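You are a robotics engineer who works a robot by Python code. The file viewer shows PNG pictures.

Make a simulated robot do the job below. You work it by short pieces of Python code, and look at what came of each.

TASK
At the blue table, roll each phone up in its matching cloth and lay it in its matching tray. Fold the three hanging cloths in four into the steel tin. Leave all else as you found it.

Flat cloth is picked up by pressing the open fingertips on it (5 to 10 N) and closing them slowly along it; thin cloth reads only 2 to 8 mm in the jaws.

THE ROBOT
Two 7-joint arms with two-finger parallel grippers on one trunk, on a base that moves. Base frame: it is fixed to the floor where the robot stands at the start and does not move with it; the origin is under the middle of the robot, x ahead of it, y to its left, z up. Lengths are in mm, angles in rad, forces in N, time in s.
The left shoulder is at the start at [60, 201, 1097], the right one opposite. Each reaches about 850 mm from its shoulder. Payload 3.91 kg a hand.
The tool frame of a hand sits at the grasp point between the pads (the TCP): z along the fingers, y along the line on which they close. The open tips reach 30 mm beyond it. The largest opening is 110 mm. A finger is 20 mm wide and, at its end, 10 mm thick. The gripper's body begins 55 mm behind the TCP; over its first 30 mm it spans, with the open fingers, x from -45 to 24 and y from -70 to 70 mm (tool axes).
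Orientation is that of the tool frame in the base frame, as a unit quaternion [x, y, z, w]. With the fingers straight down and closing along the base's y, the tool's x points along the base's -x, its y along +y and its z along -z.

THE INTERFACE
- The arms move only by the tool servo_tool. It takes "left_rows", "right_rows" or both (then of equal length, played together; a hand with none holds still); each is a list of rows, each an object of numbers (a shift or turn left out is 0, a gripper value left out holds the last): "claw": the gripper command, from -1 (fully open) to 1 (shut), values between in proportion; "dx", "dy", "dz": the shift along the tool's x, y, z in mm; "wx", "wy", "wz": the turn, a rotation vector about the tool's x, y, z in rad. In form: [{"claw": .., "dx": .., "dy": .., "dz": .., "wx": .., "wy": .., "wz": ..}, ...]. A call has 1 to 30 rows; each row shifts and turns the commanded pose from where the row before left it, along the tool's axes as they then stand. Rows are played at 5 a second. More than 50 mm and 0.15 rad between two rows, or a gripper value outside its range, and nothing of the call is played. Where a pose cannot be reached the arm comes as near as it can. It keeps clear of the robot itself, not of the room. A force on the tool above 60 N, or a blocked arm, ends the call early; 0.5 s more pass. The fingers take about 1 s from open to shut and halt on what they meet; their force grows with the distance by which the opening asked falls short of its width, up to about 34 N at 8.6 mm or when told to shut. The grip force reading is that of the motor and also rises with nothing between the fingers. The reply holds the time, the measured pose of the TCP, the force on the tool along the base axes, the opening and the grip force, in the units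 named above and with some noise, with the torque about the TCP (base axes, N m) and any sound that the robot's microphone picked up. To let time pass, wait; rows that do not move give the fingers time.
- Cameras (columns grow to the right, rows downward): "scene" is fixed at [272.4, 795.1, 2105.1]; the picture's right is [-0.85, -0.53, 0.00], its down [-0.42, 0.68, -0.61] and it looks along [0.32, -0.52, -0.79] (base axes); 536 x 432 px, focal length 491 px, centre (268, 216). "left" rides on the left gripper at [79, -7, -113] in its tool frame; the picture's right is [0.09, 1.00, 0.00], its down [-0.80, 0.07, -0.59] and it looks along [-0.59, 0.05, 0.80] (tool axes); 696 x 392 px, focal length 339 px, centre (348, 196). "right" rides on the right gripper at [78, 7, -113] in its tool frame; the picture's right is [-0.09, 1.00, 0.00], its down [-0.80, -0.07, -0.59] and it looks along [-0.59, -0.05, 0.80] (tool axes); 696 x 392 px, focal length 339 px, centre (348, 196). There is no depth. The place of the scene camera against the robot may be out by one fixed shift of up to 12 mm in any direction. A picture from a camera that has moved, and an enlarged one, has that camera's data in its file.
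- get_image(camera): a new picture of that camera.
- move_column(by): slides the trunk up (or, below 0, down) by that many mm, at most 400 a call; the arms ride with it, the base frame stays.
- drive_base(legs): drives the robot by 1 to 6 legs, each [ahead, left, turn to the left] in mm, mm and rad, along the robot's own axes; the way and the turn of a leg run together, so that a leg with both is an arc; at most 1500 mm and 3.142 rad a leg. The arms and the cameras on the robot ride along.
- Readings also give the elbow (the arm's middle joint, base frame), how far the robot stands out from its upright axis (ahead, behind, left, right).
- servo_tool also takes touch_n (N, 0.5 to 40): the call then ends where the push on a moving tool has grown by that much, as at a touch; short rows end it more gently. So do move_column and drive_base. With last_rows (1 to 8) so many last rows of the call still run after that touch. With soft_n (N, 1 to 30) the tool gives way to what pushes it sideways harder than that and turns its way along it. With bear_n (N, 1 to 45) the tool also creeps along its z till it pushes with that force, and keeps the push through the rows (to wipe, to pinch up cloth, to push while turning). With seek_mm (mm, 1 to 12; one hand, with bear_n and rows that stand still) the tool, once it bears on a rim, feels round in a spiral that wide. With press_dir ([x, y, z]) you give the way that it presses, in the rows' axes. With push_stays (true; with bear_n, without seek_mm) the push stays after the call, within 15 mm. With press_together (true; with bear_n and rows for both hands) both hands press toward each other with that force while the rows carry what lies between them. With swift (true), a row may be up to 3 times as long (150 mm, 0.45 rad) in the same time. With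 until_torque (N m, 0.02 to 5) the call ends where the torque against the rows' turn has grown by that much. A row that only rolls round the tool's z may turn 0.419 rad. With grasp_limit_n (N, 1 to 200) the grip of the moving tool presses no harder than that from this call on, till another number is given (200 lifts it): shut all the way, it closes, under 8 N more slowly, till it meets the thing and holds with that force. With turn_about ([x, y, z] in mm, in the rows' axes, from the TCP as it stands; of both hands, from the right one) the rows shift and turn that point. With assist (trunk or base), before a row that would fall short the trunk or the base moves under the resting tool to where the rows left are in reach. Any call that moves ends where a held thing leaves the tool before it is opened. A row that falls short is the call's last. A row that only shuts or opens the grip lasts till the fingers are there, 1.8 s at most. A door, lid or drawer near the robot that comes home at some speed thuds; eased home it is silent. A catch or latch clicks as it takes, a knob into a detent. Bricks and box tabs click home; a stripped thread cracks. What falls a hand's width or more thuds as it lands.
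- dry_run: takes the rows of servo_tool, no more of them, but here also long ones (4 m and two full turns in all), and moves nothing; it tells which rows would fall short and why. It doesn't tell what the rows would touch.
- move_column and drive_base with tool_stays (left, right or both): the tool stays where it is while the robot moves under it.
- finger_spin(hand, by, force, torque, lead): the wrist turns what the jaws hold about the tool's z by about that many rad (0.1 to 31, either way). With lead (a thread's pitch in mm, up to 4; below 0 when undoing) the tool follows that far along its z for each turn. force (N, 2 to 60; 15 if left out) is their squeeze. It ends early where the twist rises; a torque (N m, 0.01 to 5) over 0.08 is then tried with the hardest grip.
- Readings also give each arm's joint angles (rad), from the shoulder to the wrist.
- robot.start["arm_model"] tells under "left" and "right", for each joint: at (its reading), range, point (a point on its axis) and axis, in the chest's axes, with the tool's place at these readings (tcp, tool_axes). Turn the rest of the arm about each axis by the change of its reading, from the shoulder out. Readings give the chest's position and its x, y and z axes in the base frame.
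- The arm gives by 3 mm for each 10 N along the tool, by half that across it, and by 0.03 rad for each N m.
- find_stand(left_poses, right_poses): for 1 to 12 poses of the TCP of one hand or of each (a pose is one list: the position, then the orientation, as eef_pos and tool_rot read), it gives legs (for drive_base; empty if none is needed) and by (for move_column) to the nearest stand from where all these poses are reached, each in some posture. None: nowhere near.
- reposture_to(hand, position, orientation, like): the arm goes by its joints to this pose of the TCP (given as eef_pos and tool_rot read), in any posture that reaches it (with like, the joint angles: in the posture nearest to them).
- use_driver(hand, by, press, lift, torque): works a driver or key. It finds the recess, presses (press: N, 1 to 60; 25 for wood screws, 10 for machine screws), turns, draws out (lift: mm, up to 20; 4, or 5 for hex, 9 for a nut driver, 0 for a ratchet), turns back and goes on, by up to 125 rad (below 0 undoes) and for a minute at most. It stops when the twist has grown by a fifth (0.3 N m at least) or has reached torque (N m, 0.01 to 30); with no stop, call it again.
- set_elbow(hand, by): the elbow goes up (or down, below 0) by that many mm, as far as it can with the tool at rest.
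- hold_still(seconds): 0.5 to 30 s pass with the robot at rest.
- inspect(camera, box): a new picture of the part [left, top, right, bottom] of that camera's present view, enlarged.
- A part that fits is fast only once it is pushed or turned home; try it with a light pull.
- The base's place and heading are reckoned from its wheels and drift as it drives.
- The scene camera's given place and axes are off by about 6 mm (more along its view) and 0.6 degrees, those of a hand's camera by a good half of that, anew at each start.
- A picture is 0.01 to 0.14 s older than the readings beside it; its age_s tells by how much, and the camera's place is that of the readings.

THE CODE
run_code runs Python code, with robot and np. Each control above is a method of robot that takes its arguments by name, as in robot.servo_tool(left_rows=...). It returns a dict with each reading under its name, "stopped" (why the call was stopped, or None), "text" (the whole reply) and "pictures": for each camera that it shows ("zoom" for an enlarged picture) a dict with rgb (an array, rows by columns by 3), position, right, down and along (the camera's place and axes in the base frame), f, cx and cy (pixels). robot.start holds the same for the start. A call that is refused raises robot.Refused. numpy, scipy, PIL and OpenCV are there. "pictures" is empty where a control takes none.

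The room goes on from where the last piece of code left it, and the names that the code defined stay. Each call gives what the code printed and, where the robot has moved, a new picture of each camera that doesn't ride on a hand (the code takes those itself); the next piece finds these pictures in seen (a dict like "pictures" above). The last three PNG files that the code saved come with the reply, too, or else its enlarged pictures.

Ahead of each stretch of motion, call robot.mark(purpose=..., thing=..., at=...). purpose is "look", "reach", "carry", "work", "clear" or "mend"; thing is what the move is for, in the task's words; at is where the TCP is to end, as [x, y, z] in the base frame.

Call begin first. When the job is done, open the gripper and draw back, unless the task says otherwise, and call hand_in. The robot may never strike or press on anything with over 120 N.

Request:
begin()

```text
The code runs in /workdir/runs/start0.
time: 0.0
left_eef_pos: [329.8, 184.3, 1339.3]
left_tool_rot: [0.0, 1.0, 0.0, -0.001]
left_ft_force: [0.0, 0.0, 0.0]
left_torque: [0.0, 0.0, 0.0]
left_opening: 110.0
left_grasp_force: 0.1
left_joint angles: [-0.482, 0.045, 0.089, 1.274, -0.326, 1.997, 0.463]
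left_elbow: [74.0, 311.0, 1416.0]
right_eef_pos: [369.5, -76.0, 1286.8]
right_tool_rot: [0.0, 1.0, 0.0, -0.001]
right_ft_force: [0.0, 0.0, 0.0]
right_torque: [0.0, 0.0, 0.0]
right_opening: 110.0
right_grasp_force: 0.1
right_joint angles: [-0.513, 0.265, 0.234, 1.304, -0.325, 1.813, 0.705]
right_elbow: [137.0, -272.0, 1418.0]
trunk travel left (down, up): [-541.0, 49.0]
robot x, y, heading: [-0.5, 0.5, -0.0]
stands out: [420.0, 290.0, 390.0, 350.0]
chest position: [1.3, 0.3, 1096.5]
chest axes: [[1.0, 0.0, -0.0012], [0.0, 1.0, -0.0003], [0.0012, 0.0003, 1.0]]
at 0 s; pictures: scene
```

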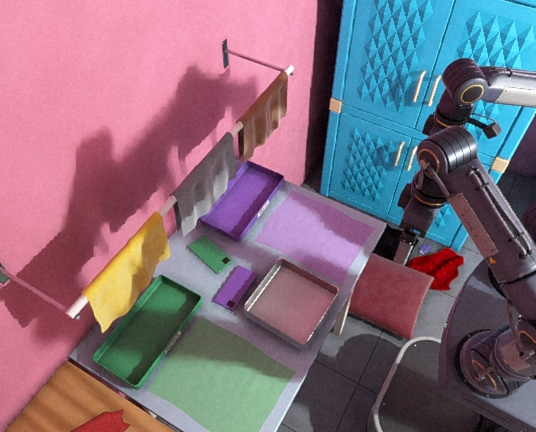

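```python
import json
print(robot.start.keys())
print(json.dumps(robot.start['arm_model']))
from PIL import Image
def save(p,name,scale=1):
    im=Image.fromarray(p['rgb'])
    if scale!=1: im=im.resize((int(im.width*scale),int(im.height*scale)),Image.LANCZOS)
    im.save(name)
S0=robot.start['pictures']['scene']
print({k:v for k,v in S0.items() if k!='rgb'})
save(S0,'s0.png',2.5)
for c in ['left','right']:
    r=robot.get_image(camera=c)
    p=r['pictures'][c]
    print({k:v for k,v in p.items() if k!='rgb'})
    save(p,c+'0.png',1.6)
```

```text
dict_keys(['stopped', 'text', 'time', 'left_eef_pos', 'left_tool_rot', 'left_ft_force', 'left_torque', 'left_opening', 'left_grasp_force', 'left_joint angles', 'left_elbow', 'right_eef_pos', 'right_tool_rot', 'right_ft_force', 'right_torque', 'right_opening', 'right_grasp_force', 'right_joint angles', 'right_elbow', 'trunk travel left (down, up)', 'robot x, y, heading', 'stands out', 'chest position', 'chest axes', 'pictures', 'arm_model'])
{"left": {"at": [-0.48223, 0.0452, 0.08831, 1.27444, -0.3262, 1.99596, 0.46199], "range": [[-2.25147, 2.25147], [-1.46608, 2.05949], [-2.56563, 2.56563], [0.03491, 2.6529], [-2.86234, 2.86234], [-2.00713, 2.00713], [-3.00197, 3.00197]], "point": [[58.9, 146.0, -150.9], [58.7, 201.1, 0.3], [62.6, 233.8, 96.2], [71.8, 310.2, 320.0], [153.2, 269.7, 361.3], [326.2, 183.7, 449.1], [326.3, 183.7, 379.1]], "axis": [[-0.0011, 0.3427, 0.9395], [0.4642, 0.8323, -0.303], [-0.0389, -0.3226, -0.9457], [0.5404, 0.7893, -0.2915], [-0.8152, 0.4054, -0.4136], [0.4451, 0.8955, 0.0003], [-0.0013, 0.0003, 1.0]], "slides": [false, false, false, false, false, false, false], "tcp": [326.5, 183.6, 244.1], "tool_axes": [[-1.0, -0.0006, -0.0013], [-0.0006, 1.0, -0.0003], [0.0013, -0.0003, -1.0]]}, "right": {"at": [-0.51243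, 0.26546, 0.23318, 1.30324, -0.32411, 1.81287, 0.70476], "range": [[-2.25147, 2.25147], [-1.46608, 2.05949], [-2.56563, 2.56563], [0.03491, 2.6529], [-2.86234, 2.86234], [-2.00713, 2.00713], [-3.00197, 3.00197]], "point": [[58.9, -146.5, -150.9], [58.7, -201.7, 0.2], [81.8, -223.0, 96.7], [135.6, -272.8, 321.6], [209.5, -210.0, 345.6], [366.5, -76.7, 396.5], [366.5, -76.7, 326.5]], "axis": [[0.0011, 0.3431, -0.9393], [-0.4907, 0.8186, 0.2985], [0.2275, -0.2103, 0.9508], [-0.6718, 0.673, 0.3096], [0.74, 0.6283, 0.24], [-0.6473, 0.7622, 0.0005], [-0.0001, 0.0005, -1.0]], "slides": [false, false, false, false, false, false, false], "tcp": [366.5, -76.6, 191.5], "tool_axes": [[-1.0, 0.0006, 0.0001], [0.0006, 1.0, 0.0005], [-0.0001, 0.0005, -1.0]]}}
{'position': array([ 272.4,  795.1, 2105.1]), 'right': array([-0.8507, -0.5257,  0.    ]), 'down': array([-0.4172,  0.6751, -0.6085]), 'along': array([ 0.3199, -0.5176, -0.7936]), 'f': 491.1, 'cx': 268.0, 'cy': 216.0, 'age_s': 0.062}
{'position': array([ 252. ,  177.8, 1451.3]), 'right': array([-8.660e-02,  9.963e-01, -7.000e-04]), 'down': array([0.8013, 0.0701, 0.5943]), 'along': array([ 0.5921,  0.051 , -0.8043]), 'f': 338.9, 'cx': 348.0, 'cy': 196.0, 'age_s': 0.038}
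{'position': array([ 291.2,  -70.3, 1400.4]), 'right': array([0.0906, 0.9959, 0.    ]), 'down': array([ 0.8018, -0.073 ,  0.5931]), 'along': array([ 0.5907, -0.0538, -0.8052]), 'f': 338.9, 'cx': 348.0, 'cy': 196.0, 'age_s': 0.047}
at 0 s; pictures: s0.png, left0.png, right0.png
```

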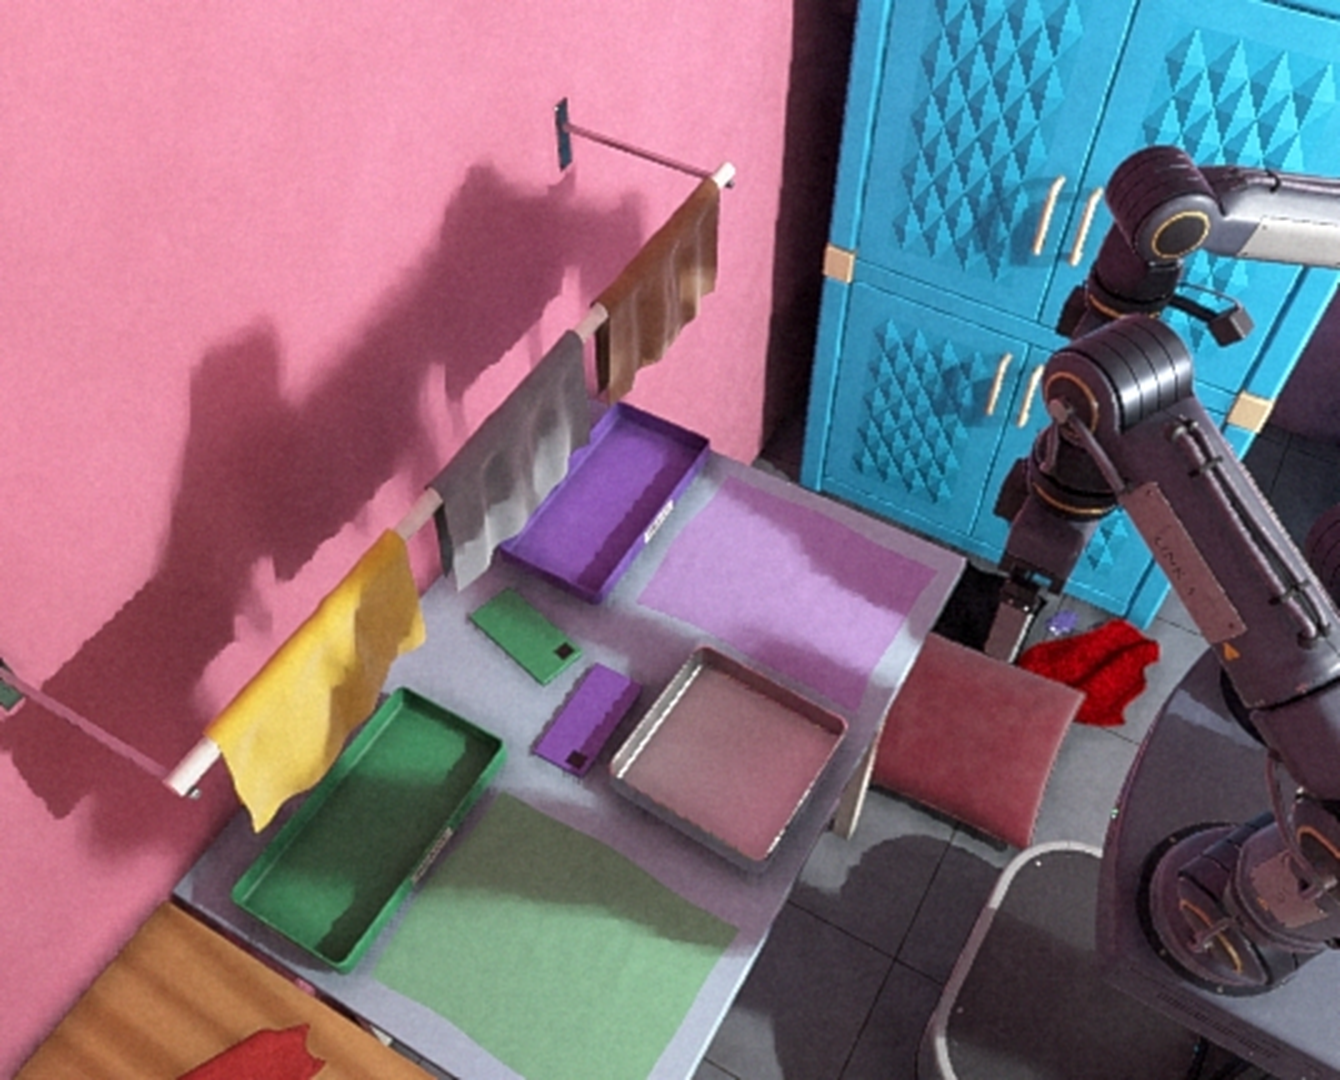

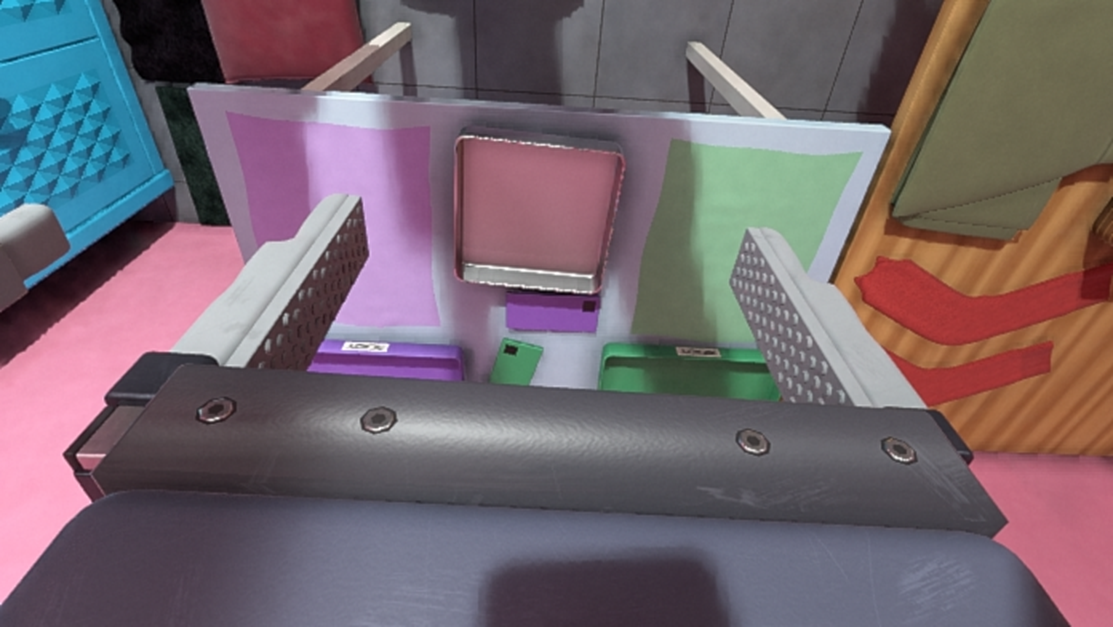

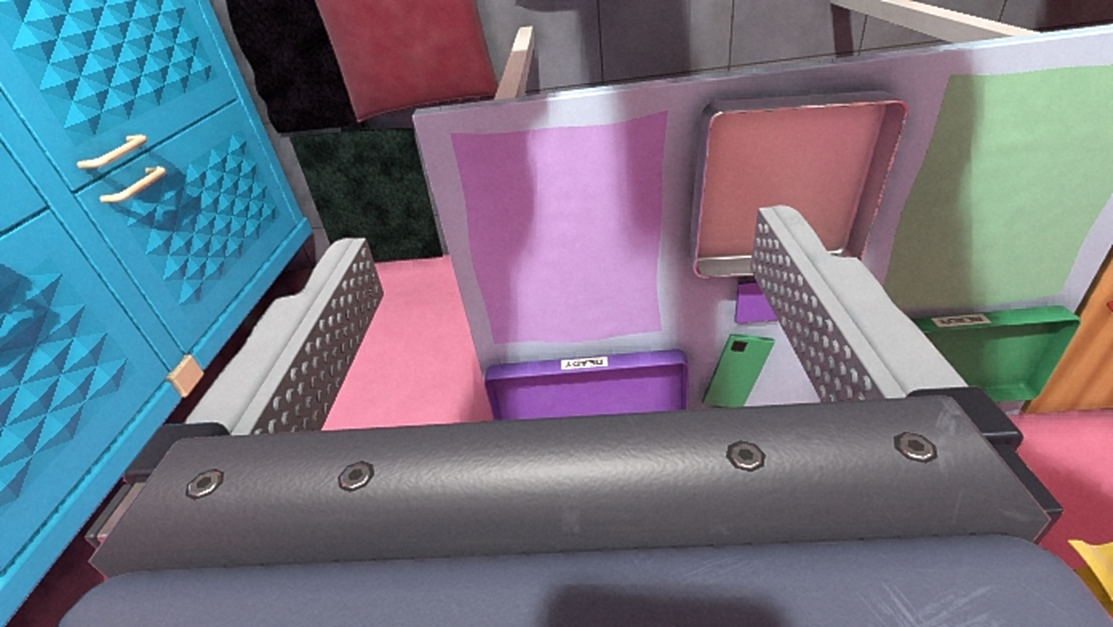

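```python
Z={}
def zoom(cam,box,name):
    r=robot.inspect(camera=cam,box=box)
    p=r['pictures']['zoom']; Z[name]=p
    save(p,name+'.png')
    print(name,p['rgb'].shape,{k:v for k,v in p.items() if k!='rgb'})
    return p
L0=robot.get_image(camera='left')['pictures']['left']
R0=robot.get_image(camera='right')['pictures']['right']
zoom('scene',[60,260,310,432],'za')
zoom('scene',[170,140,400,350],'zb')
zoom('scene',[50,40,310,340],'zc')
```

```text
za (432, 536, 3) {'position': array([ 272.4,  795.1, 2105.1]), 'right': array([-0.8507, -0.5257,  0.    ]), 'down': array([-0.4172,  0.6751, -0.6085]), 'along': array([ 0.3199, -0.5176, -0.7936]), 'f': 1052.9, 'cx': 446.0, 'cy': -31.1, 'age_s': 0.062}
zb (432, 536, 3) {'position': array([ 272.4,  795.1, 2105.1]), 'right': array([-0.8507, -0.5257,  0.    ]), 'down': array([-0.4172,  0.6751, -0.6085]), 'along': array([ 0.3199, -0.5176, -0.7936]), 'f': 1010.2, 'cx': 233.0, 'cy': 156.3, 'age_s': 0.062}
zc (432, 536, 3) {'position': array([ 272.4,  795.1, 2105.1]), 'right': array([-0.8507, -0.5257,  0.    ]), 'down': array([-0.4172,  0.6751, -0.6085]), 'along': array([ 0.3199, -0.5176, -0.7936]), 'f': 707.2, 'cx': 385.9, 'cy': 253.4, 'age_s': 0.062}
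at 0 s; pictures: za.png, zb.png, zc.png
```

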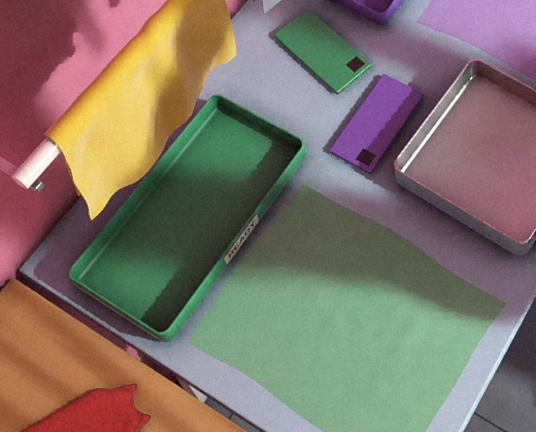

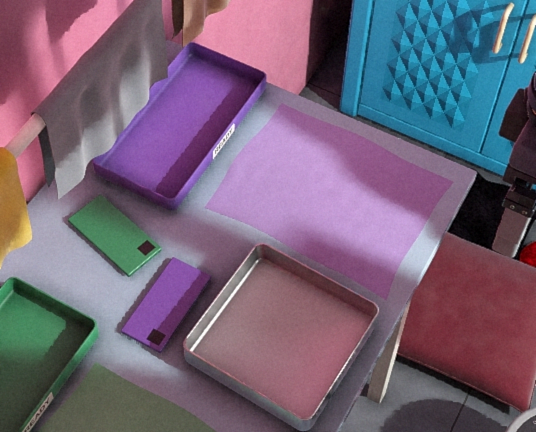

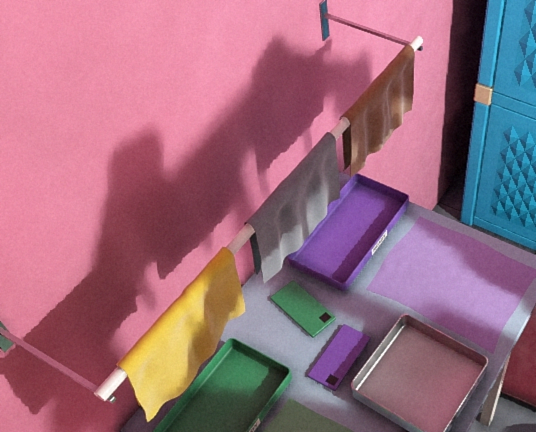

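```python
from scipy.spatial.transform import Rotation as Rot
np.set_printoptions(precision=1,suppress=True,linewidth=160)
def ray(p,u,v,s=1):
    u=(u+0.5)/s-0.5 if s!=1 else u; v=(v+0.5)/s-0.5 if s!=1 else v
    d=np.array(p['along'])+np.array(p['right'])*(u-p['cx'])/p['f']+np.array(p['down'])*(v-p['cy'])/p['f']
    return np.array(p['position'],float),d/np.linalg.norm(d)
def tri(*rs):
    A=np.zeros((3,3));b=np.zeros(3)
    for o,d in rs:
        M=np.eye(3)-np.outer(d,d);A+=M;b+=M@o
    x=np.linalg.solve(A,b)
    return x,np.array([np.linalg.norm(np.cross(x-o,d)) for o,d in rs])
def onz(p,u,v,z,s=1):
    o,d=ray(p,u,v,s);return o+d*(z-o[2])/d[2]
def proj(p,X):
    X=np.array(X,float)-p['position'];z=X@p['along']
    return np.stack([p['cx']+p['f']*(X@p['right'])/z,p['cy']+p['f']*(X@p['down'])/z],-1)
pts={
'pc_nr':((938,573),(227,111),(452,133)),
'pc_nl':((866,713),(430,126),(668,112)),
'pc_fl':((638,604),(440,325),(661,331)),
'pc_fr':((727,476),None,(494,344)),
'tab_nr':((966,559),(187,86),(412,112)),
'gc_nr':((740,928),(672,139),(950,75)),
'gc_fr':((502,791),(632,333),None),
'gph_cam':((563,650),(510,350),(738,346)),
'pph_cam':((575,761),(589,306),None),
}
for k,(s,l,r) in pts.items():
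    rs=[ray(S0,*s,2.5)]
    if l: rs.append(ray(L0,*l,1.6))
    if r: rs.append(ray(R0,*r,1.6))
    print(k,*tri(*rs), tri(*rs[1:]) if l and r else '')
```

```text
pc_nr [ 476.5 -204.7  784.5] [2.9 4.  3. ] (array([ 483.7, -211.2,  765.2]), array([1., 1.]))
pc_nl [468.8  38.4 792. ] [8.  4.7 7.4] (array([480. ,  38.3, 769.8]), array([2.1, 2.1]))
pc_fl [792.   37.6 773.2] [1.1 2.4 3.5] (array([795. ,  37.4, 770.2]), array([2.9, 2.9]))
pc_fr [ 800.4 -212.5  773.5] [1.9 1.9] 
tab_nr [ 452.2 -245.3  782.8] [3.2 4.5 1.4] (array([ 457.5, -252.4,  762.9]), array([0.1, 0.1]))
gc_nr [466.3 341.8 772.1] [4.1 1.  3.4] (array([468.1, 341.1, 773. ]), array([1.4, 1.4]))
gc_fr [786.4 345.4 763.6] [0.3 0.3] 
gph_cam [831.4 150.9 776.3] [1.2 2.3 1.3] (array([828.3, 150.6, 779. ]), array([1.7, 1.7]))
pph_cam [733.4 269.  770.2] [0.6 0.6]
at 0 s; pictures: none, as the robot has not moved
```

```python
import cv2
from PIL import ImageDraw
def topview(p,z,xr=(400,1150),yr=(-320,760),res=1.0,grid=100):
    # picture: up = +x, left = +y
    xs=np.arange(xr[1],xr[0],-res);ys=np.arange(yr[1],yr[0],-res)
    X,Y=np.meshgrid(xs,ys,indexing='ij')
    P=np.stack([X,Y,np.full_like(X,z)],-1)
    uv=proj(p,P).astype(np.float32)
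    dep=(P-p['position'])@p['along']
    im=cv2.remap(p['rgb'],uv[...,0],uv[...,1],cv2.INTER_CUBIC)
    im[dep<=0]=0
    im=Image.fromarray(im);d=ImageDraw.Draw(im,'RGBA')
    if grid:
        for x in np.arange(np.ceil(xr[0]/grid)*grid,xr[1],grid):
            r=(xr[1]-x)/res;d.line([(0,r),(im.width,r)],fill=(255,255,255,70));d.text((2,r),str(int(x)),fill=(255,255,0,255))
        for y in np.arange(np.ceil(yr[0]/grid)*grid,yr[1],grid):
            c=(yr[1]-y)/res;d.line([(c,0),(c,im.height)],fill=(255,255,255,70));d.text((c+2,2),str(int(y)),fill=(255,255,0,255))
    return im
topview(S0,770).save('t0.png');topview(L0,770).save('t1.png');topview(R0,770).save('t2.png')
```

```text
at 0 s; pictures: t0.png, t1.png, t2.png
```

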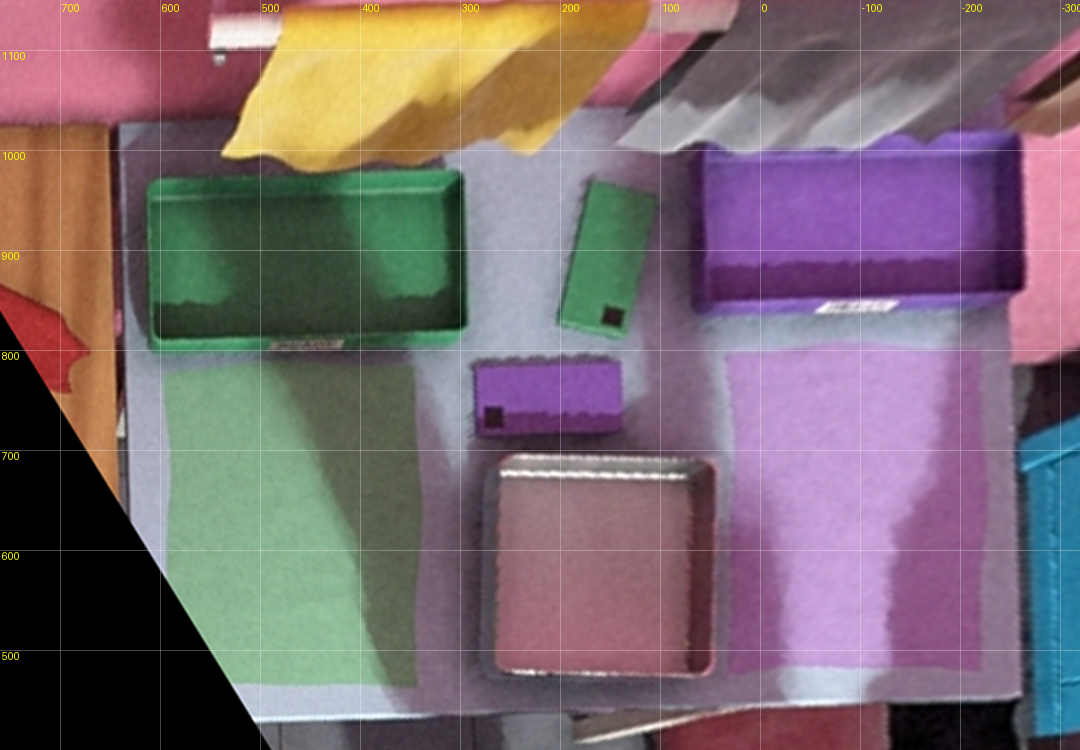

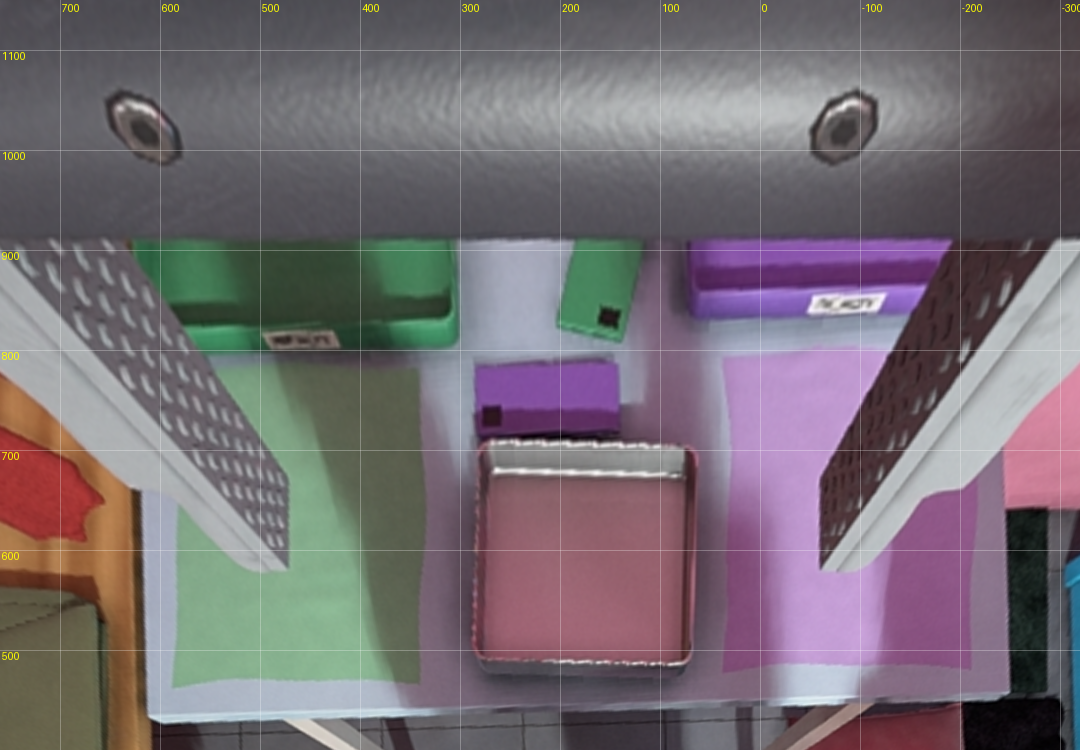

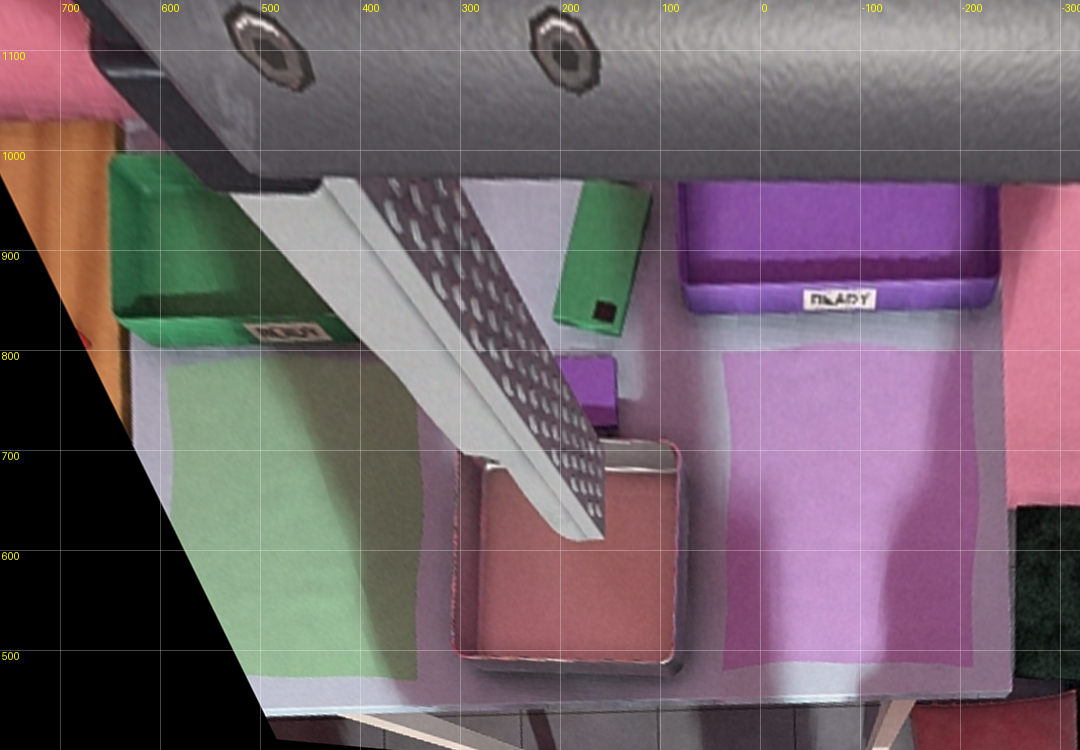

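```python
zoom('scene',[60,195,190,345],'zy')
zoom('scene',[160,115,260,245],'zg')
zoom('scene',[210,30,330,170],'zbr')
for n in ['zy','zg','zbr']: save(Z[n],n+'.png',2)
def onplane(p,u,v,n,c,s=1):
    o,d=ray(p,u,v,s);n=np.array(n,float);return o+d*(c-n@o)/(n@d)
print(onz(S0,172,893,770,2.5),onz(S0,752,463,770,2.5),onz(S0,966,559,770,2.5))
for wx in (1040,1050,1060):
    a=onplane(S0,566,126,[1,0,0],wx+8,2.5); print('mount',a,'end',onz(S0,733,184,a[2],2.5),'other end',onz(S0,195,792,a[2],2.5), onz(S0,0,672,a[2],2.5))
```

```text
zy (432, 536, 3) {'position': array([ 272.4,  795.1, 2105.1]), 'right': array([-0.9, -0.5,  0. ]), 'down': array([-0.4,  0.7, -0.6]), 'along': array([ 0.3, -0.5, -0.8]), 'f': 1414.3, 'cx': 679.8, 'cy': 60.5, 'age_s': 0.062}
zg (432, 536, 3) {'position': array([ 272.4,  795.1, 2105.1]), 'right': array([-0.9, -0.5,  0. ]), 'down': array([-0.4,  0.7, -0.6]), 'along': array([ 0.3, -0.5, -0.8]), 'f': 1631.9, 'cx': 460.7, 'cy': 335.6, 'age_s': 0.062}
zbr (432, 536, 3) {'position': array([ 272.4,  795.1, 2105.1]), 'right': array([-0.9, -0.5,  0. ]), 'down': array([-0.4,  0.7, -0.6]), 'along': array([ 0.3, -0.5, -0.8]), 'f': 1515.3, 'cx': 261.8, 'cy': 573.9, 'age_s': 0.062}
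[1025.   642.9  770. ] [ 785.2 -257.2  770. ] [ 453.9 -259.5  770. ]
mount [1048.  -223.9 1250.1] end [ 824.1 -231.3 1250.1] other end [ 797.8  631.4 1250.1] [1009.3  637.5 1250.1]
mount [1058.  -237.  1239.1] end [ 831.2 -244.5 1239.1] other end [ 804.6  629.3 1239.1] [1018.8  635.5 1239.1]
mount [1068.  -250.2 1228. ] end [ 838.3 -257.8 1228. ] other end [ 811.3  627.2 1228. ] [1028.3  633.5 1228. ]
at 0 s; pictures: zy.png, zg.png, zbr.png
```

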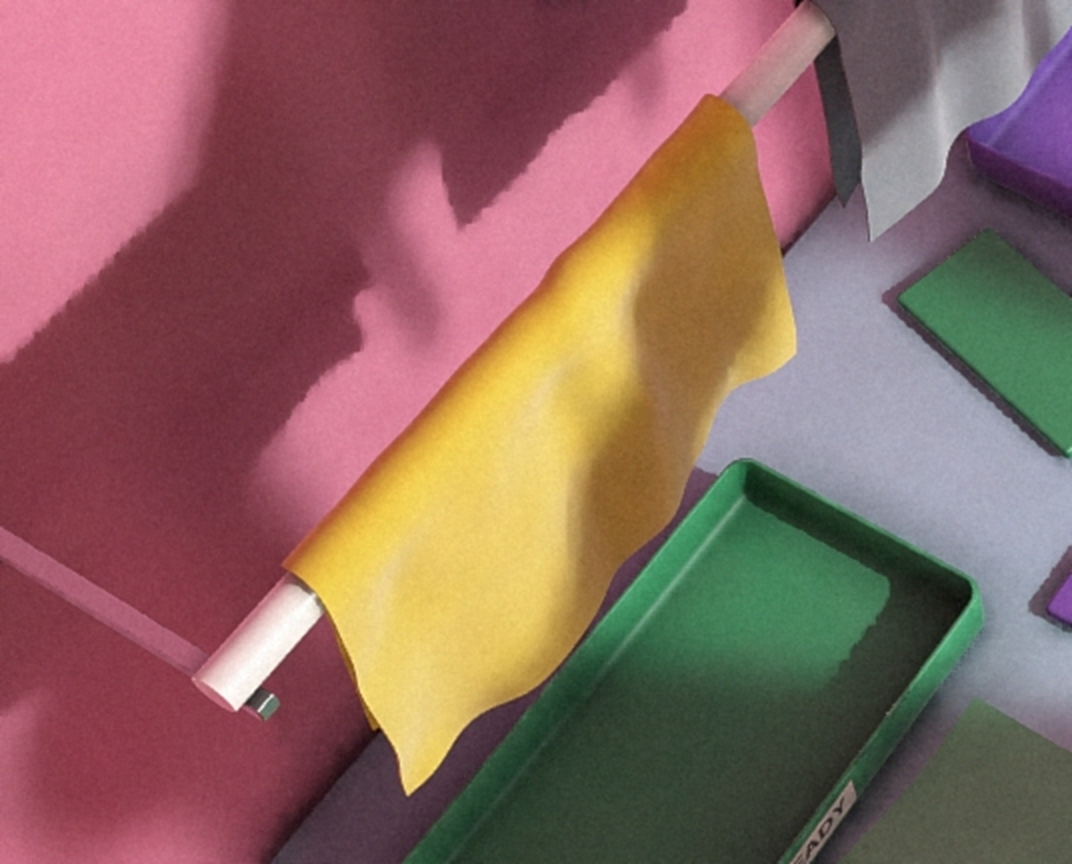

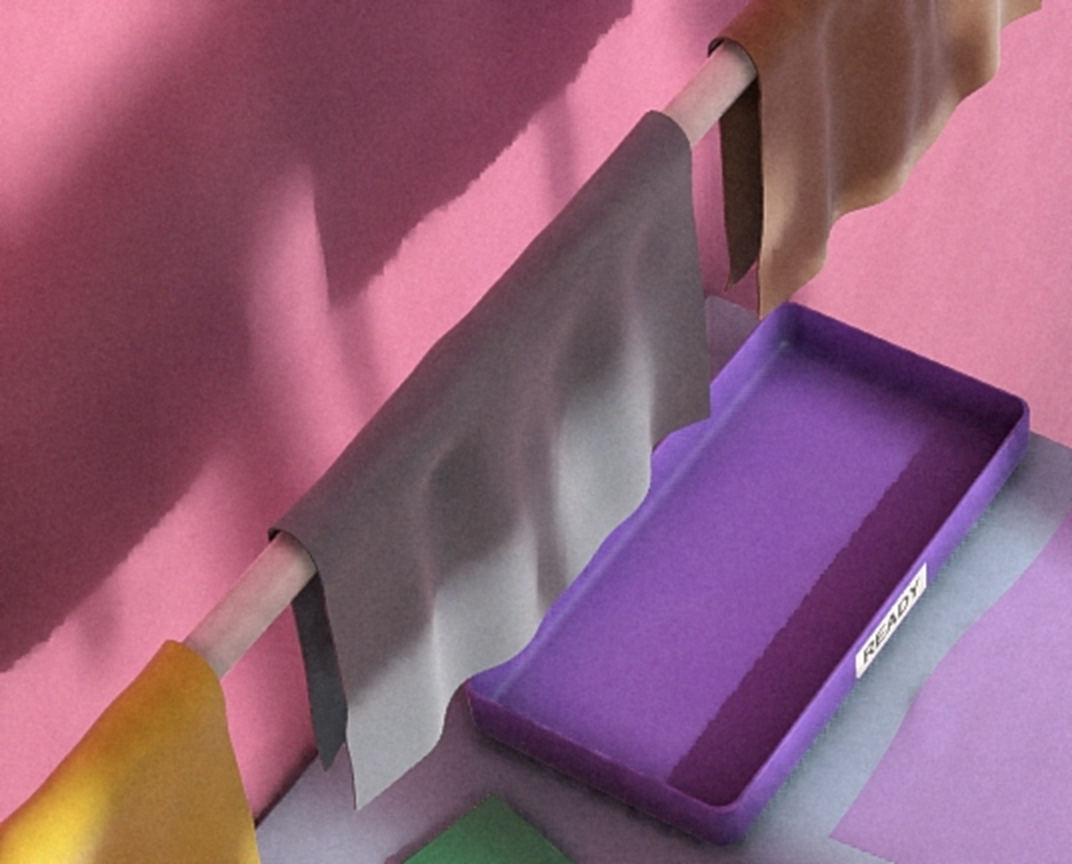

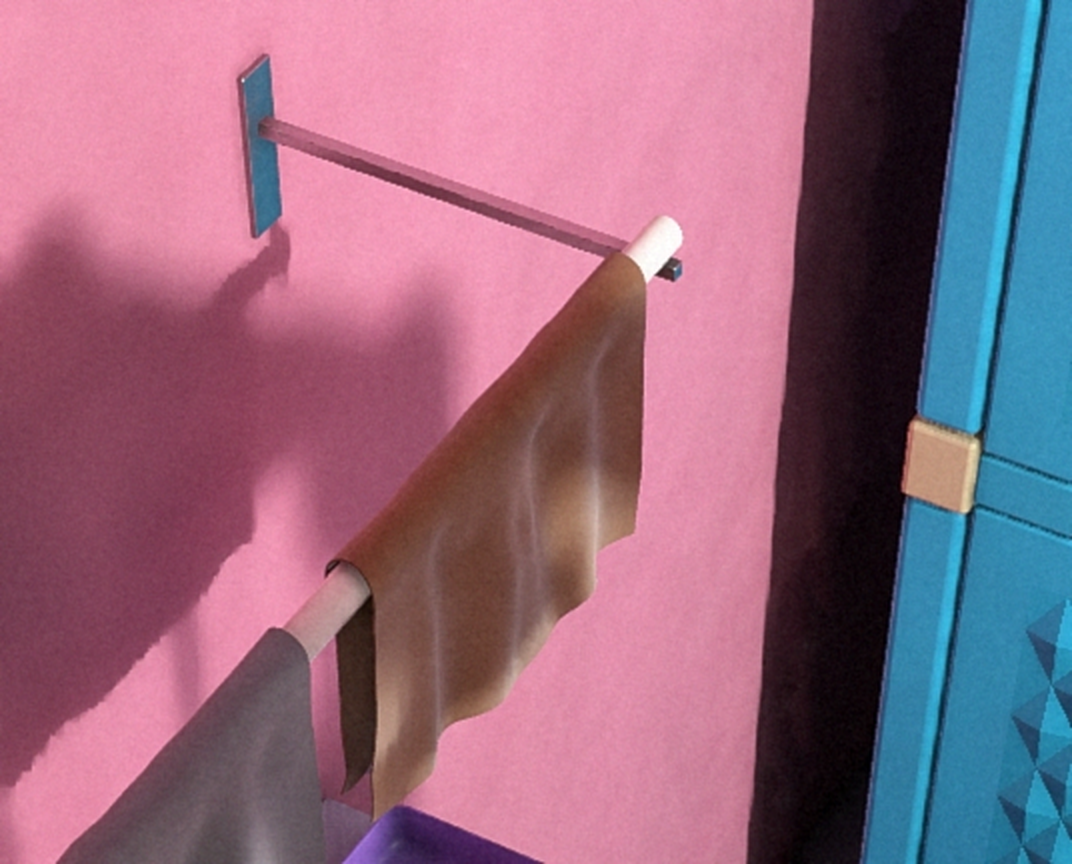

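```python
zoom('right',[576,290,696,392],'zr')
print(tri(ray(Z['zy'],408,796,2),ray(R0,1070,540,1.6)))
print(tri(ray(Z['zy'],795,353,2),ray(R0,1070,540,1.6)))
print(tri(ray(Z['zy'],375,729,2),ray(R0,1070,540,1.6)))
```

```text
zr (392, 696, 3) {'position': array([ 291.2,  -70.3, 1400.4]), 'right': array([0.1, 1. , 0. ]), 'down': array([ 0.8, -0.1,  0.6]), 'along': array([ 0.6, -0.1, -0.8]), 'f': 1302.5, 'cx': -641.4, 'cy': -361.3, 'age_s': 0.047}
(array([933.3, 544.1, 991.9]), array([62.1, 62.1]))
(array([ 811.1,  372.9, 1111.6]), array([1.9, 1.9]))
(array([950.2, 539.7, 995.5]), array([46.1, 46.1]))
at 0 s; pictures: zr.png
```

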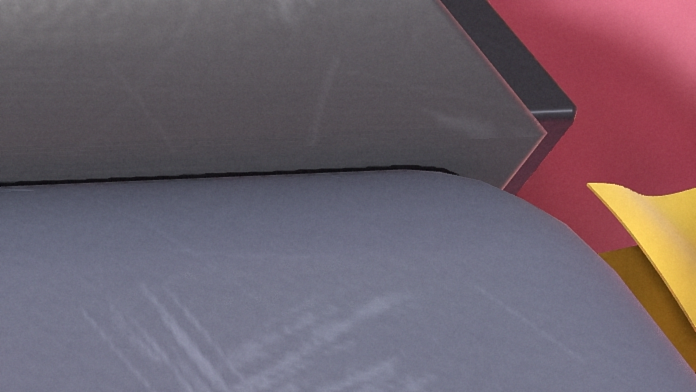

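```python
ang=np.radians(1.5)
n=[np.cos(ang),np.sin(ang),0]
for x0 in (825,835,845):
    c=np.dot(n,[x0,373,0])
    print('rail x',x0)
    f=lambda z,u,v,dx=0: onplane(Z[z],u,v,n,c+dx,2)
    print(' Y top',f('zy',289,568),f('zy',712,95),'front',f('zy',408,796,-20),f('zy',795,353,-20),'back',f('zy',375,729,12))
    print(' G top',f('zg',274,529),f('zg',655,111),'front',f('zg',357,809,-12),f('zg',709,415,-12),'back',f('zg',329,770,12))
    print(' B top',f('zbr',335,559),f('zbr',620,252),'front',f('zbr',372,818,-12),f('zbr',635,532,-12),'back',f('zbr',345,793,12))
    print(' ends',f('zy',214,695),f('zbr',668,228))
print(robot.start['text'])
```

```text
rail x 825
 Y top [ 819.2  593.9 1260.8] [ 825.2  365.1 1265.4] front [ 798.8  608.5 1130. ] [ 804.9  377.6 1119.6] back [ 831.2  594.  1124.2]
 G top [ 826.6  311.1 1266.7] [ 832.7   77.5 1267.8] front [ 814.5  314.9 1117.3] [ 820.8   74.5 1103.2] back [ 838.9  302.4 1109.3]
 B top [ 833.9   33.3 1270.1] [ 840.2 -205.6 1268.4] front [ 821.9   34.6 1125.8] [ 828.2 -207.8 1108.6] back [ 846.2   20.5 1116.1]
 ends [ 818.1  637.3 1242.4] [ 841.4 -252.  1252.3]
rail x 835
 Y top [ 829.3  590.2 1245.2] [ 835.4  357.2 1249.9] front [ 808.9  604.9 1111.3] [ 815.1  369.6 1100.7] back [ 841.3  590.3 1106.5]
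 G top [ 836.9  302.2 1251.2] [ 843.1   64.2 1252.3] front [ 824.8  305.9 1098.7] [ 831.2   60.8 1084.3] back [ 849.1  293.5 1091.3]
 B top [ 844.3   19.3 1254.7] [ 850.6 -224.1 1252.9] front [ 832.2   20.2 1107.3] [ 838.7 -226.7 1089.8] back [ 856.6    6.5 1098.3]
 ends [ 828.2  634.4 1226.5] [ 851.9 -271.4 1236.6]
rail x 845
 Y top [ 839.4  586.5 1229.6] [ 845.6  349.2 1234.4] front [ 819.   601.3 1092.6] [ 825.3  361.6 1081.8] back [ 851.4  586.7 1088.8]
 G top [ 847.1  293.2 1235.7] [ 853.4   51.  1236.9] front [ 835.   296.8 1080. ] [ 841.5   47.2 1065.4] back [ 859.3  284.6 1073.4]
 B top [ 854.6    5.2 1239.3] [ 861.1 -242.6 1237.5] front [ 842.6    5.9 1088.8] [ 849.2 -245.6 1071. ] back [ 867.    -7.4 1080.4]
 ends [ 838.2  631.5 1210.5] [ 862.4 -290.7 1220.8]
time: 0.0
left_eef_pos: [329.8, 184.3, 1339.3]
left_tool_rot: [0.0, 1.0, 0.0, -0.001]
left_ft_force: [0.0, 0.0, 0.0]
left_torque: [0.0, 0.0, 0.0]
left_opening: 110.0
left_grasp_force: 0.1
left_joint angles: [-0.482, 0.045, 0.089, 1.274, -0.326, 1.997, 0.463]
left_elbow: [74.0, 311.0, 1416.0]
right_eef_pos: [369.5, -76.0, 1286.8]
right_tool_rot: [0.0, 1.0, 0.0, -0.001]
right_ft_force: [0.0, 0.0, 0.0]
right_torque: [0.0, 0.0, 0.0]
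right_opening: 110.0
right_grasp_force: 0.1
right_joint angles: [-0.513, 0.265, 0.234, 1.304, -0.325, 1.813, 0.705]
right_elbow: [137.0, -272.0, 1418.0]
trunk travel left (down, up): [-541.0, 49.0]
robot x, y, heading: [-0.5, 0.5, -0.0]
stands out: [420.0, 290.0, 390.0, 350.0]
chest position: [1.3, 0.3, 1096.5]
chest axes: [[1.0, 0.0, -0.0012], [0.0, 1.0, -0.0003], [0.0012, 0.0003, 1.0]]
at 0 s; pictures: none, as the robot has not moved
```

```python
zoom('scene',[300,220,536,432],'zf');save(Z['zf'],'zf.png',2)
topview(L0,0,xr=(100,1300),yr=(-900,1100),res=2).save('t1.png')
topview(R0,0,xr=(100,1300),yr=(-900,1100),res=2).save('t2.png')
print('leg R foot',onz(L0,402,28,0,1.6),onz(R0,526,32,0,1.6),onz(S0,843,835,0,2.5))
print('leg L foot',onz(L0,694,45,0,1.6))
print('cushion',tri(ray(S0,872,775,2.5),ray(R0,492,88,1.6)))
for z in (200,300,400): print(z,onz(S0,1030,845,z,2.5),onz(S0,930,1030,z,2.5),onz(S0,975,930,z,2.5))
for z in (850,950,1000): print(z,onz(S0,1103,900,z,2.5),onz(S0,1210,660,z,2.5))
```

```text
zf (432, 536, 3) {'position': array([ 272.4,  795.1, 2105.1]), 'right': array([-0.9, -0.5,  0. ]), 'down': array([-0.4,  0.7, -0.6]), 'along': array([ 0.3, -0.5, -0.8]), 'f': 1000.7, 'cx': -10.1, 'cy': -8.2, 'age_s': 0.062}
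leg R foot [ 504.5 -174.1    0. ] [ 503.3 -162.1    0. ] [ 497.7 -167.5    0. ]
leg L foot [480.2 531.4   0. ]
cushion (array([ 526.7, -218.3,  201.2]), array([45.5, 45.5]))
200 [ 207.  -221.9  200. ] [224.6 133.9 200. ] [227.6 -42.7 200. ]
300 [ 210.5 -168.5  300. ] [227.1 168.6 300. ] [230.    1.3 300. ]
400 [ 213.9 -115.1  400. ] [229.6 203.3 400. ] [232.3  45.3 400. ]
850 [141.1 142.6 850. ] [ 133.7 -210.1  850. ]
950 [151.5 194.6 950. ] [ 144.7 -130.   950. ]
1000 [ 156.8  220.6 1000. ] [ 150.2  -90.  1000. ]
at 0 s; pictures: zf.png, t1.png, t2.png
```

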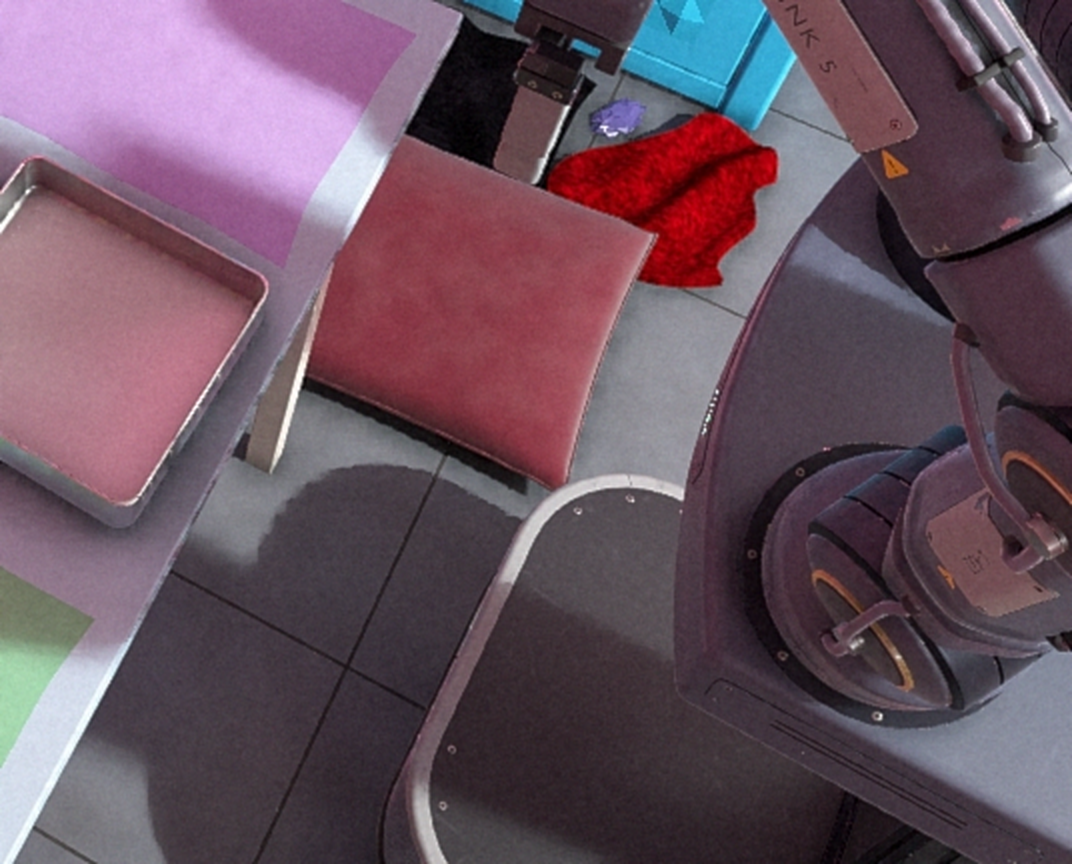

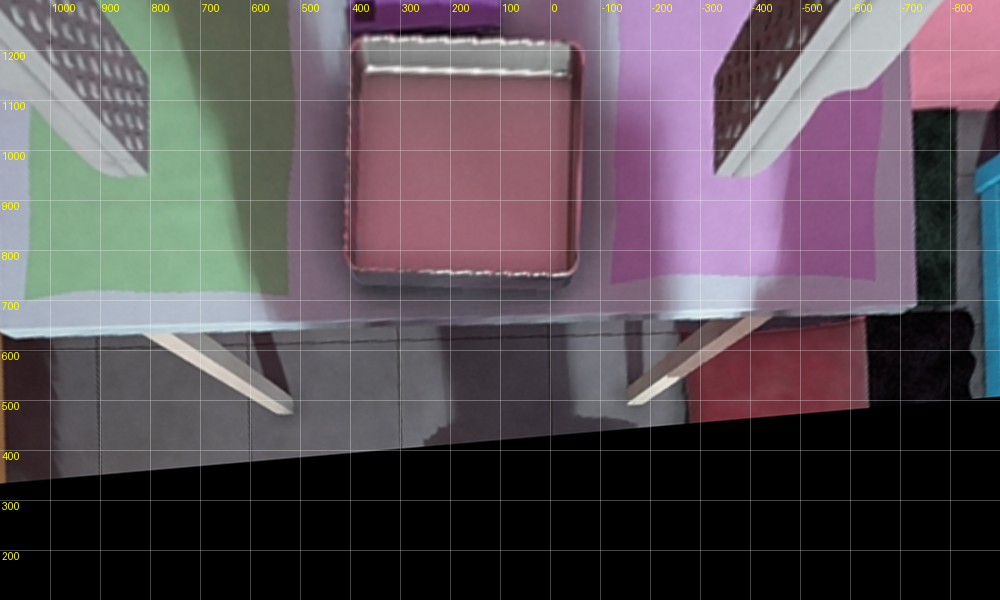

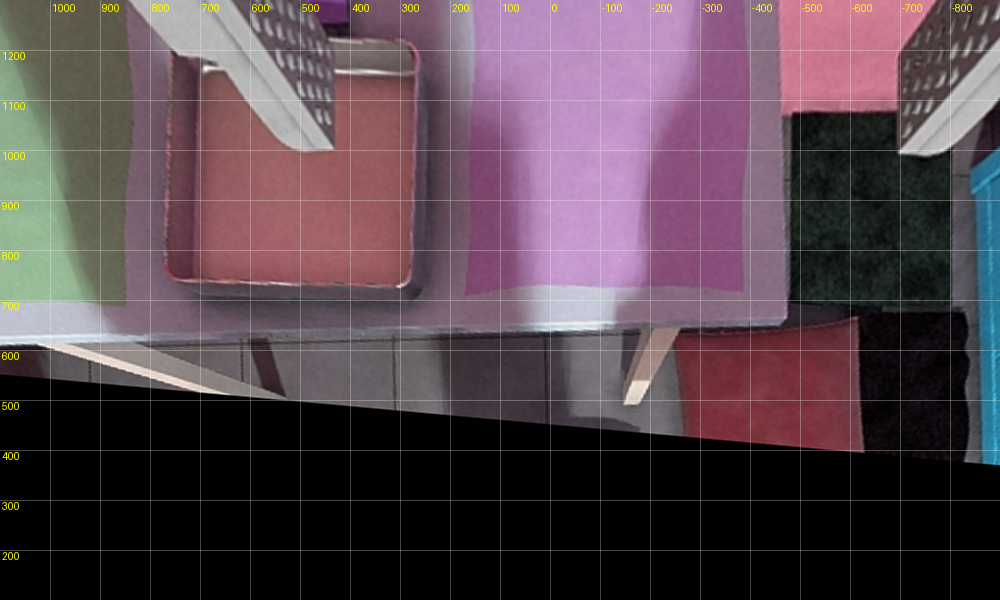

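```python
from scipy.optimize import least_squares
AM=robot.start['arm_model']
def fk(h,q,full=False):
    m=AM[h];R=np.eye(3);t=np.zeros(3);pts=[]
    for i in range(7):
        a=np.array(m['axis'][i]);a=a/np.linalg.norm(a);p=np.array(m['point'][i])
        pts.append(R@p+t)
        Ri=Rot.from_rotvec(a*(q[i]-m['at'][i])).as_matrix()
        t=t+R@(p-Ri@p);R=R@Ri
    P=R@np.array(m['tcp'])+t;Rt=R@np.array(m['tool_axes']).T
    return (P,Rt,np.array(pts)) if full else (P,Rt)
def ik(h,P,Rt,chest,q0=None,yaw=0):
    m=AM[h];rg=np.array(m['range']);q0=np.array(m['at'] if q0 is None else q0)
    Rc=Rot.from_euler('z',yaw).as_matrix()
    Pc=Rc.T@(np.array(P)-chest);Rtc=Rc.T@Rt
    def res(q):
        p,R=fk(h,q)
        return np.r_[p-Pc,200*Rot.from_matrix(R.T@Rtc).as_rotvec(),0.5*(q-q0)]
    s=least_squares(res,np.clip(q0,rg[:,0]+.06,rg[:,1]-.06),bounds=(rg[:,0]+.05,rg[:,1]-.05),max_nfev=60)
    pts=fk(h,s.x,True)[2]@Rc.T+chest
    return s.x,np.linalg.norm(s.fun[:6]),pts
RD=np.array([[-1,0,0],[0,1,0],[0,0,-1.]])
def ori(yaw=0,fwd=0,left=0):
    # yaw about z from the default, then fingers tilted toward +x (fwd) and toward +y (left); degrees
    return (Rot.from_euler('x',left,degrees=True)*Rot.from_euler('y',-fwd,degrees=True)*Rot.from_euler('z',yaw,degrees=True)).as_matrix()@RD
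np.set_printoptions(precision=2)
def chk(chest,lst):
    for h,P,R in lst:
        q,e,pts=ik(h,P,R,np.array(chest,float));print(h,P,'err %.1f'%e,q,'elb',pts[3].round(),'d %.0f'%np.linalg.norm(pts[5]-pts[1]))
for ch in ([200,40,1097],[220,40,1050]):
  print(ch)
  chk(ch,[('right',[753,213,800],ori(90)),('right',[682,-88,800],ori(90)),('right',[790,-190,800],ori(90)),('left',[790,15,800],ori(-90)),
    ('right',[490,-190,800],ori(90)),('left',[490,15,800],ori(-90)),('right',[490,-190,900],ori(90,20)),('right',[780,-190,810],ori(90,-25)),('left',[780,15,810],ori(-90,-25)),('right',[920,-80,805],ori(90)),('right',[920,-80,805],ori(90,10)),('left',[890,153,800],ori(-13)),('left',[890,153,800],ori(-13,10))])
```

```text
[200, 40, 1097]
right [753, 213, 800] err 0.0 [-0.5   1.68  0.27  0.53 -0.63  1.19 -0.76] elb [ 553.    3. 1120.] d 627
right [682, -88, 800] err 0.0 [ 0.13  1.07  0.3   1.66 -1.03  0.74 -0.66] elb [ 553. -254. 1236.] d 439
right [790, -190, 800] err 0.0 [ 0.29  1.18  0.33  1.18 -0.85  0.94 -1.17] elb [ 558. -289. 1189.] d 540
left [790, 15, 800] err 0.0 [-0.22  1.44  0.25  0.91 -0.7   1.03 -0.87] elb [ 586.  188. 1165.] d 585
right [490, -190, 800] err 0.0 [ 0.41  0.81  0.17  2.35 -1.82  0.47 -0.04] elb [ 484. -332. 1283.] d 251
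left [490, 15, 800] err 0.0 [-0.4   1.15  0.28  2.06 -1.34  0.57  0.32] elb [ 543.  175. 1268.] d 336
right [490, -190, 900] err 8.0 [ 0.25  0.37  0.09  2.6  -2.19  0.37  0.36] elb [ 377. -299. 1383.] d 175
right [780, -190, 810] err 0.0 [ 0.18  1.41  0.27  0.64 -0.62  1.57 -1.42] elb [ 587. -237. 1126.] d 617
left [780, 15, 810] err 5.0 [-0.28  1.8   0.18  0.08 -0.36  1.77 -1.19] elb [ 576.  131. 1057.] d 650
right [920, -80, 805] err 15.9 [-0.06  1.7   0.19  0.08 -0.55  1.34 -1.42] elb [ 593. -128. 1064.] d 650
right [920, -80, 805] err 0.0 [-0.03  1.56  0.21  0.4  -0.64  1.09 -1.31] elb [ 597. -152. 1103.] d 637
left [890, 153, 800] err 0.0 [-0.07  1.62  0.05  0.27 -0.41  1.3  -0.03] elb [ 595.  212. 1090.] d 644
left [890, 153, 800] err 0.0 [-0.07  1.43  0.04  0.71 -0.51  0.91  0.11] elb [ 593.  236. 1150.] d 610
[220, 40, 1050]
right [753, 213, 800] err 0.0 [-0.5   1.52  0.32  0.74 -0.67  1.19 -0.67] elb [ 574.  -14. 1122.] d 606
right [682, -88, 800] err 0.0 [ 0.13  0.94  0.35  1.77 -0.98  0.78 -0.65] elb [ 549. -263. 1227.] d 412
right [790, -190, 800] err 0.0 [ 0.29  1.04  0.36  1.32 -0.83  0.96 -1.13] elb [ 558. -299. 1183.] d 514
left [790, 15, 800] err 0.0 [-0.23  1.3   0.28  1.06 -0.71  1.05 -0.8 ] elb [ 596.  203. 1161.] d 561
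right [490, -190, 800] err 0.0 [ 0.3   0.61  0.11  2.46 -1.57  0.41 -0.22] elb [ 463. -310. 1292.] d 218
left [490, 15, 800] err 0.0 [-0.46  1.01  0.32  2.14 -1.17  0.59  0.26] elb [ 534.  183. 1264.] d 313
right [490, -190, 900] err 17.2 [-1.02  0.18 -1.17  2.6  -0.75  0.18 -1.02] elb [ 310. -228. 1380.] d 175
right [780, -190, 810] err 0.0 [ 0.2   1.25  0.32  0.86 -0.63  1.56 -1.35] elb [ 593. -259. 1128.] d 591
left [780, 15, 810] err 0.0 [-0.26  1.56  0.26  0.47 -0.41  1.67 -1.08] elb [ 605.  161. 1084.] d 632
right [920, -80, 805] err 0.0 [-0.08  1.59  0.16  0.17 -0.52  1.43 -1.4 ] elb [ 615. -133. 1053.] d 648
right [920, -80, 805] err 0.0 [-0.01  1.37  0.27  0.68 -0.74  1.05 -1.19] elb [ 610. -181. 1116.] d 613
left [890, 153, 800] err 0.0 [-0.09  1.39  0.06  0.62 -0.44  1.2   0.05] elb [ 610.  233. 1117.] d 619
left [890, 153, 800] err 0.0 [-0.09  1.27  0.05  0.91 -0.53  0.89  0.17] elb [ 600.  247. 1156.] d 584
at 0 s; pictures: none, as the robot has not moved
```

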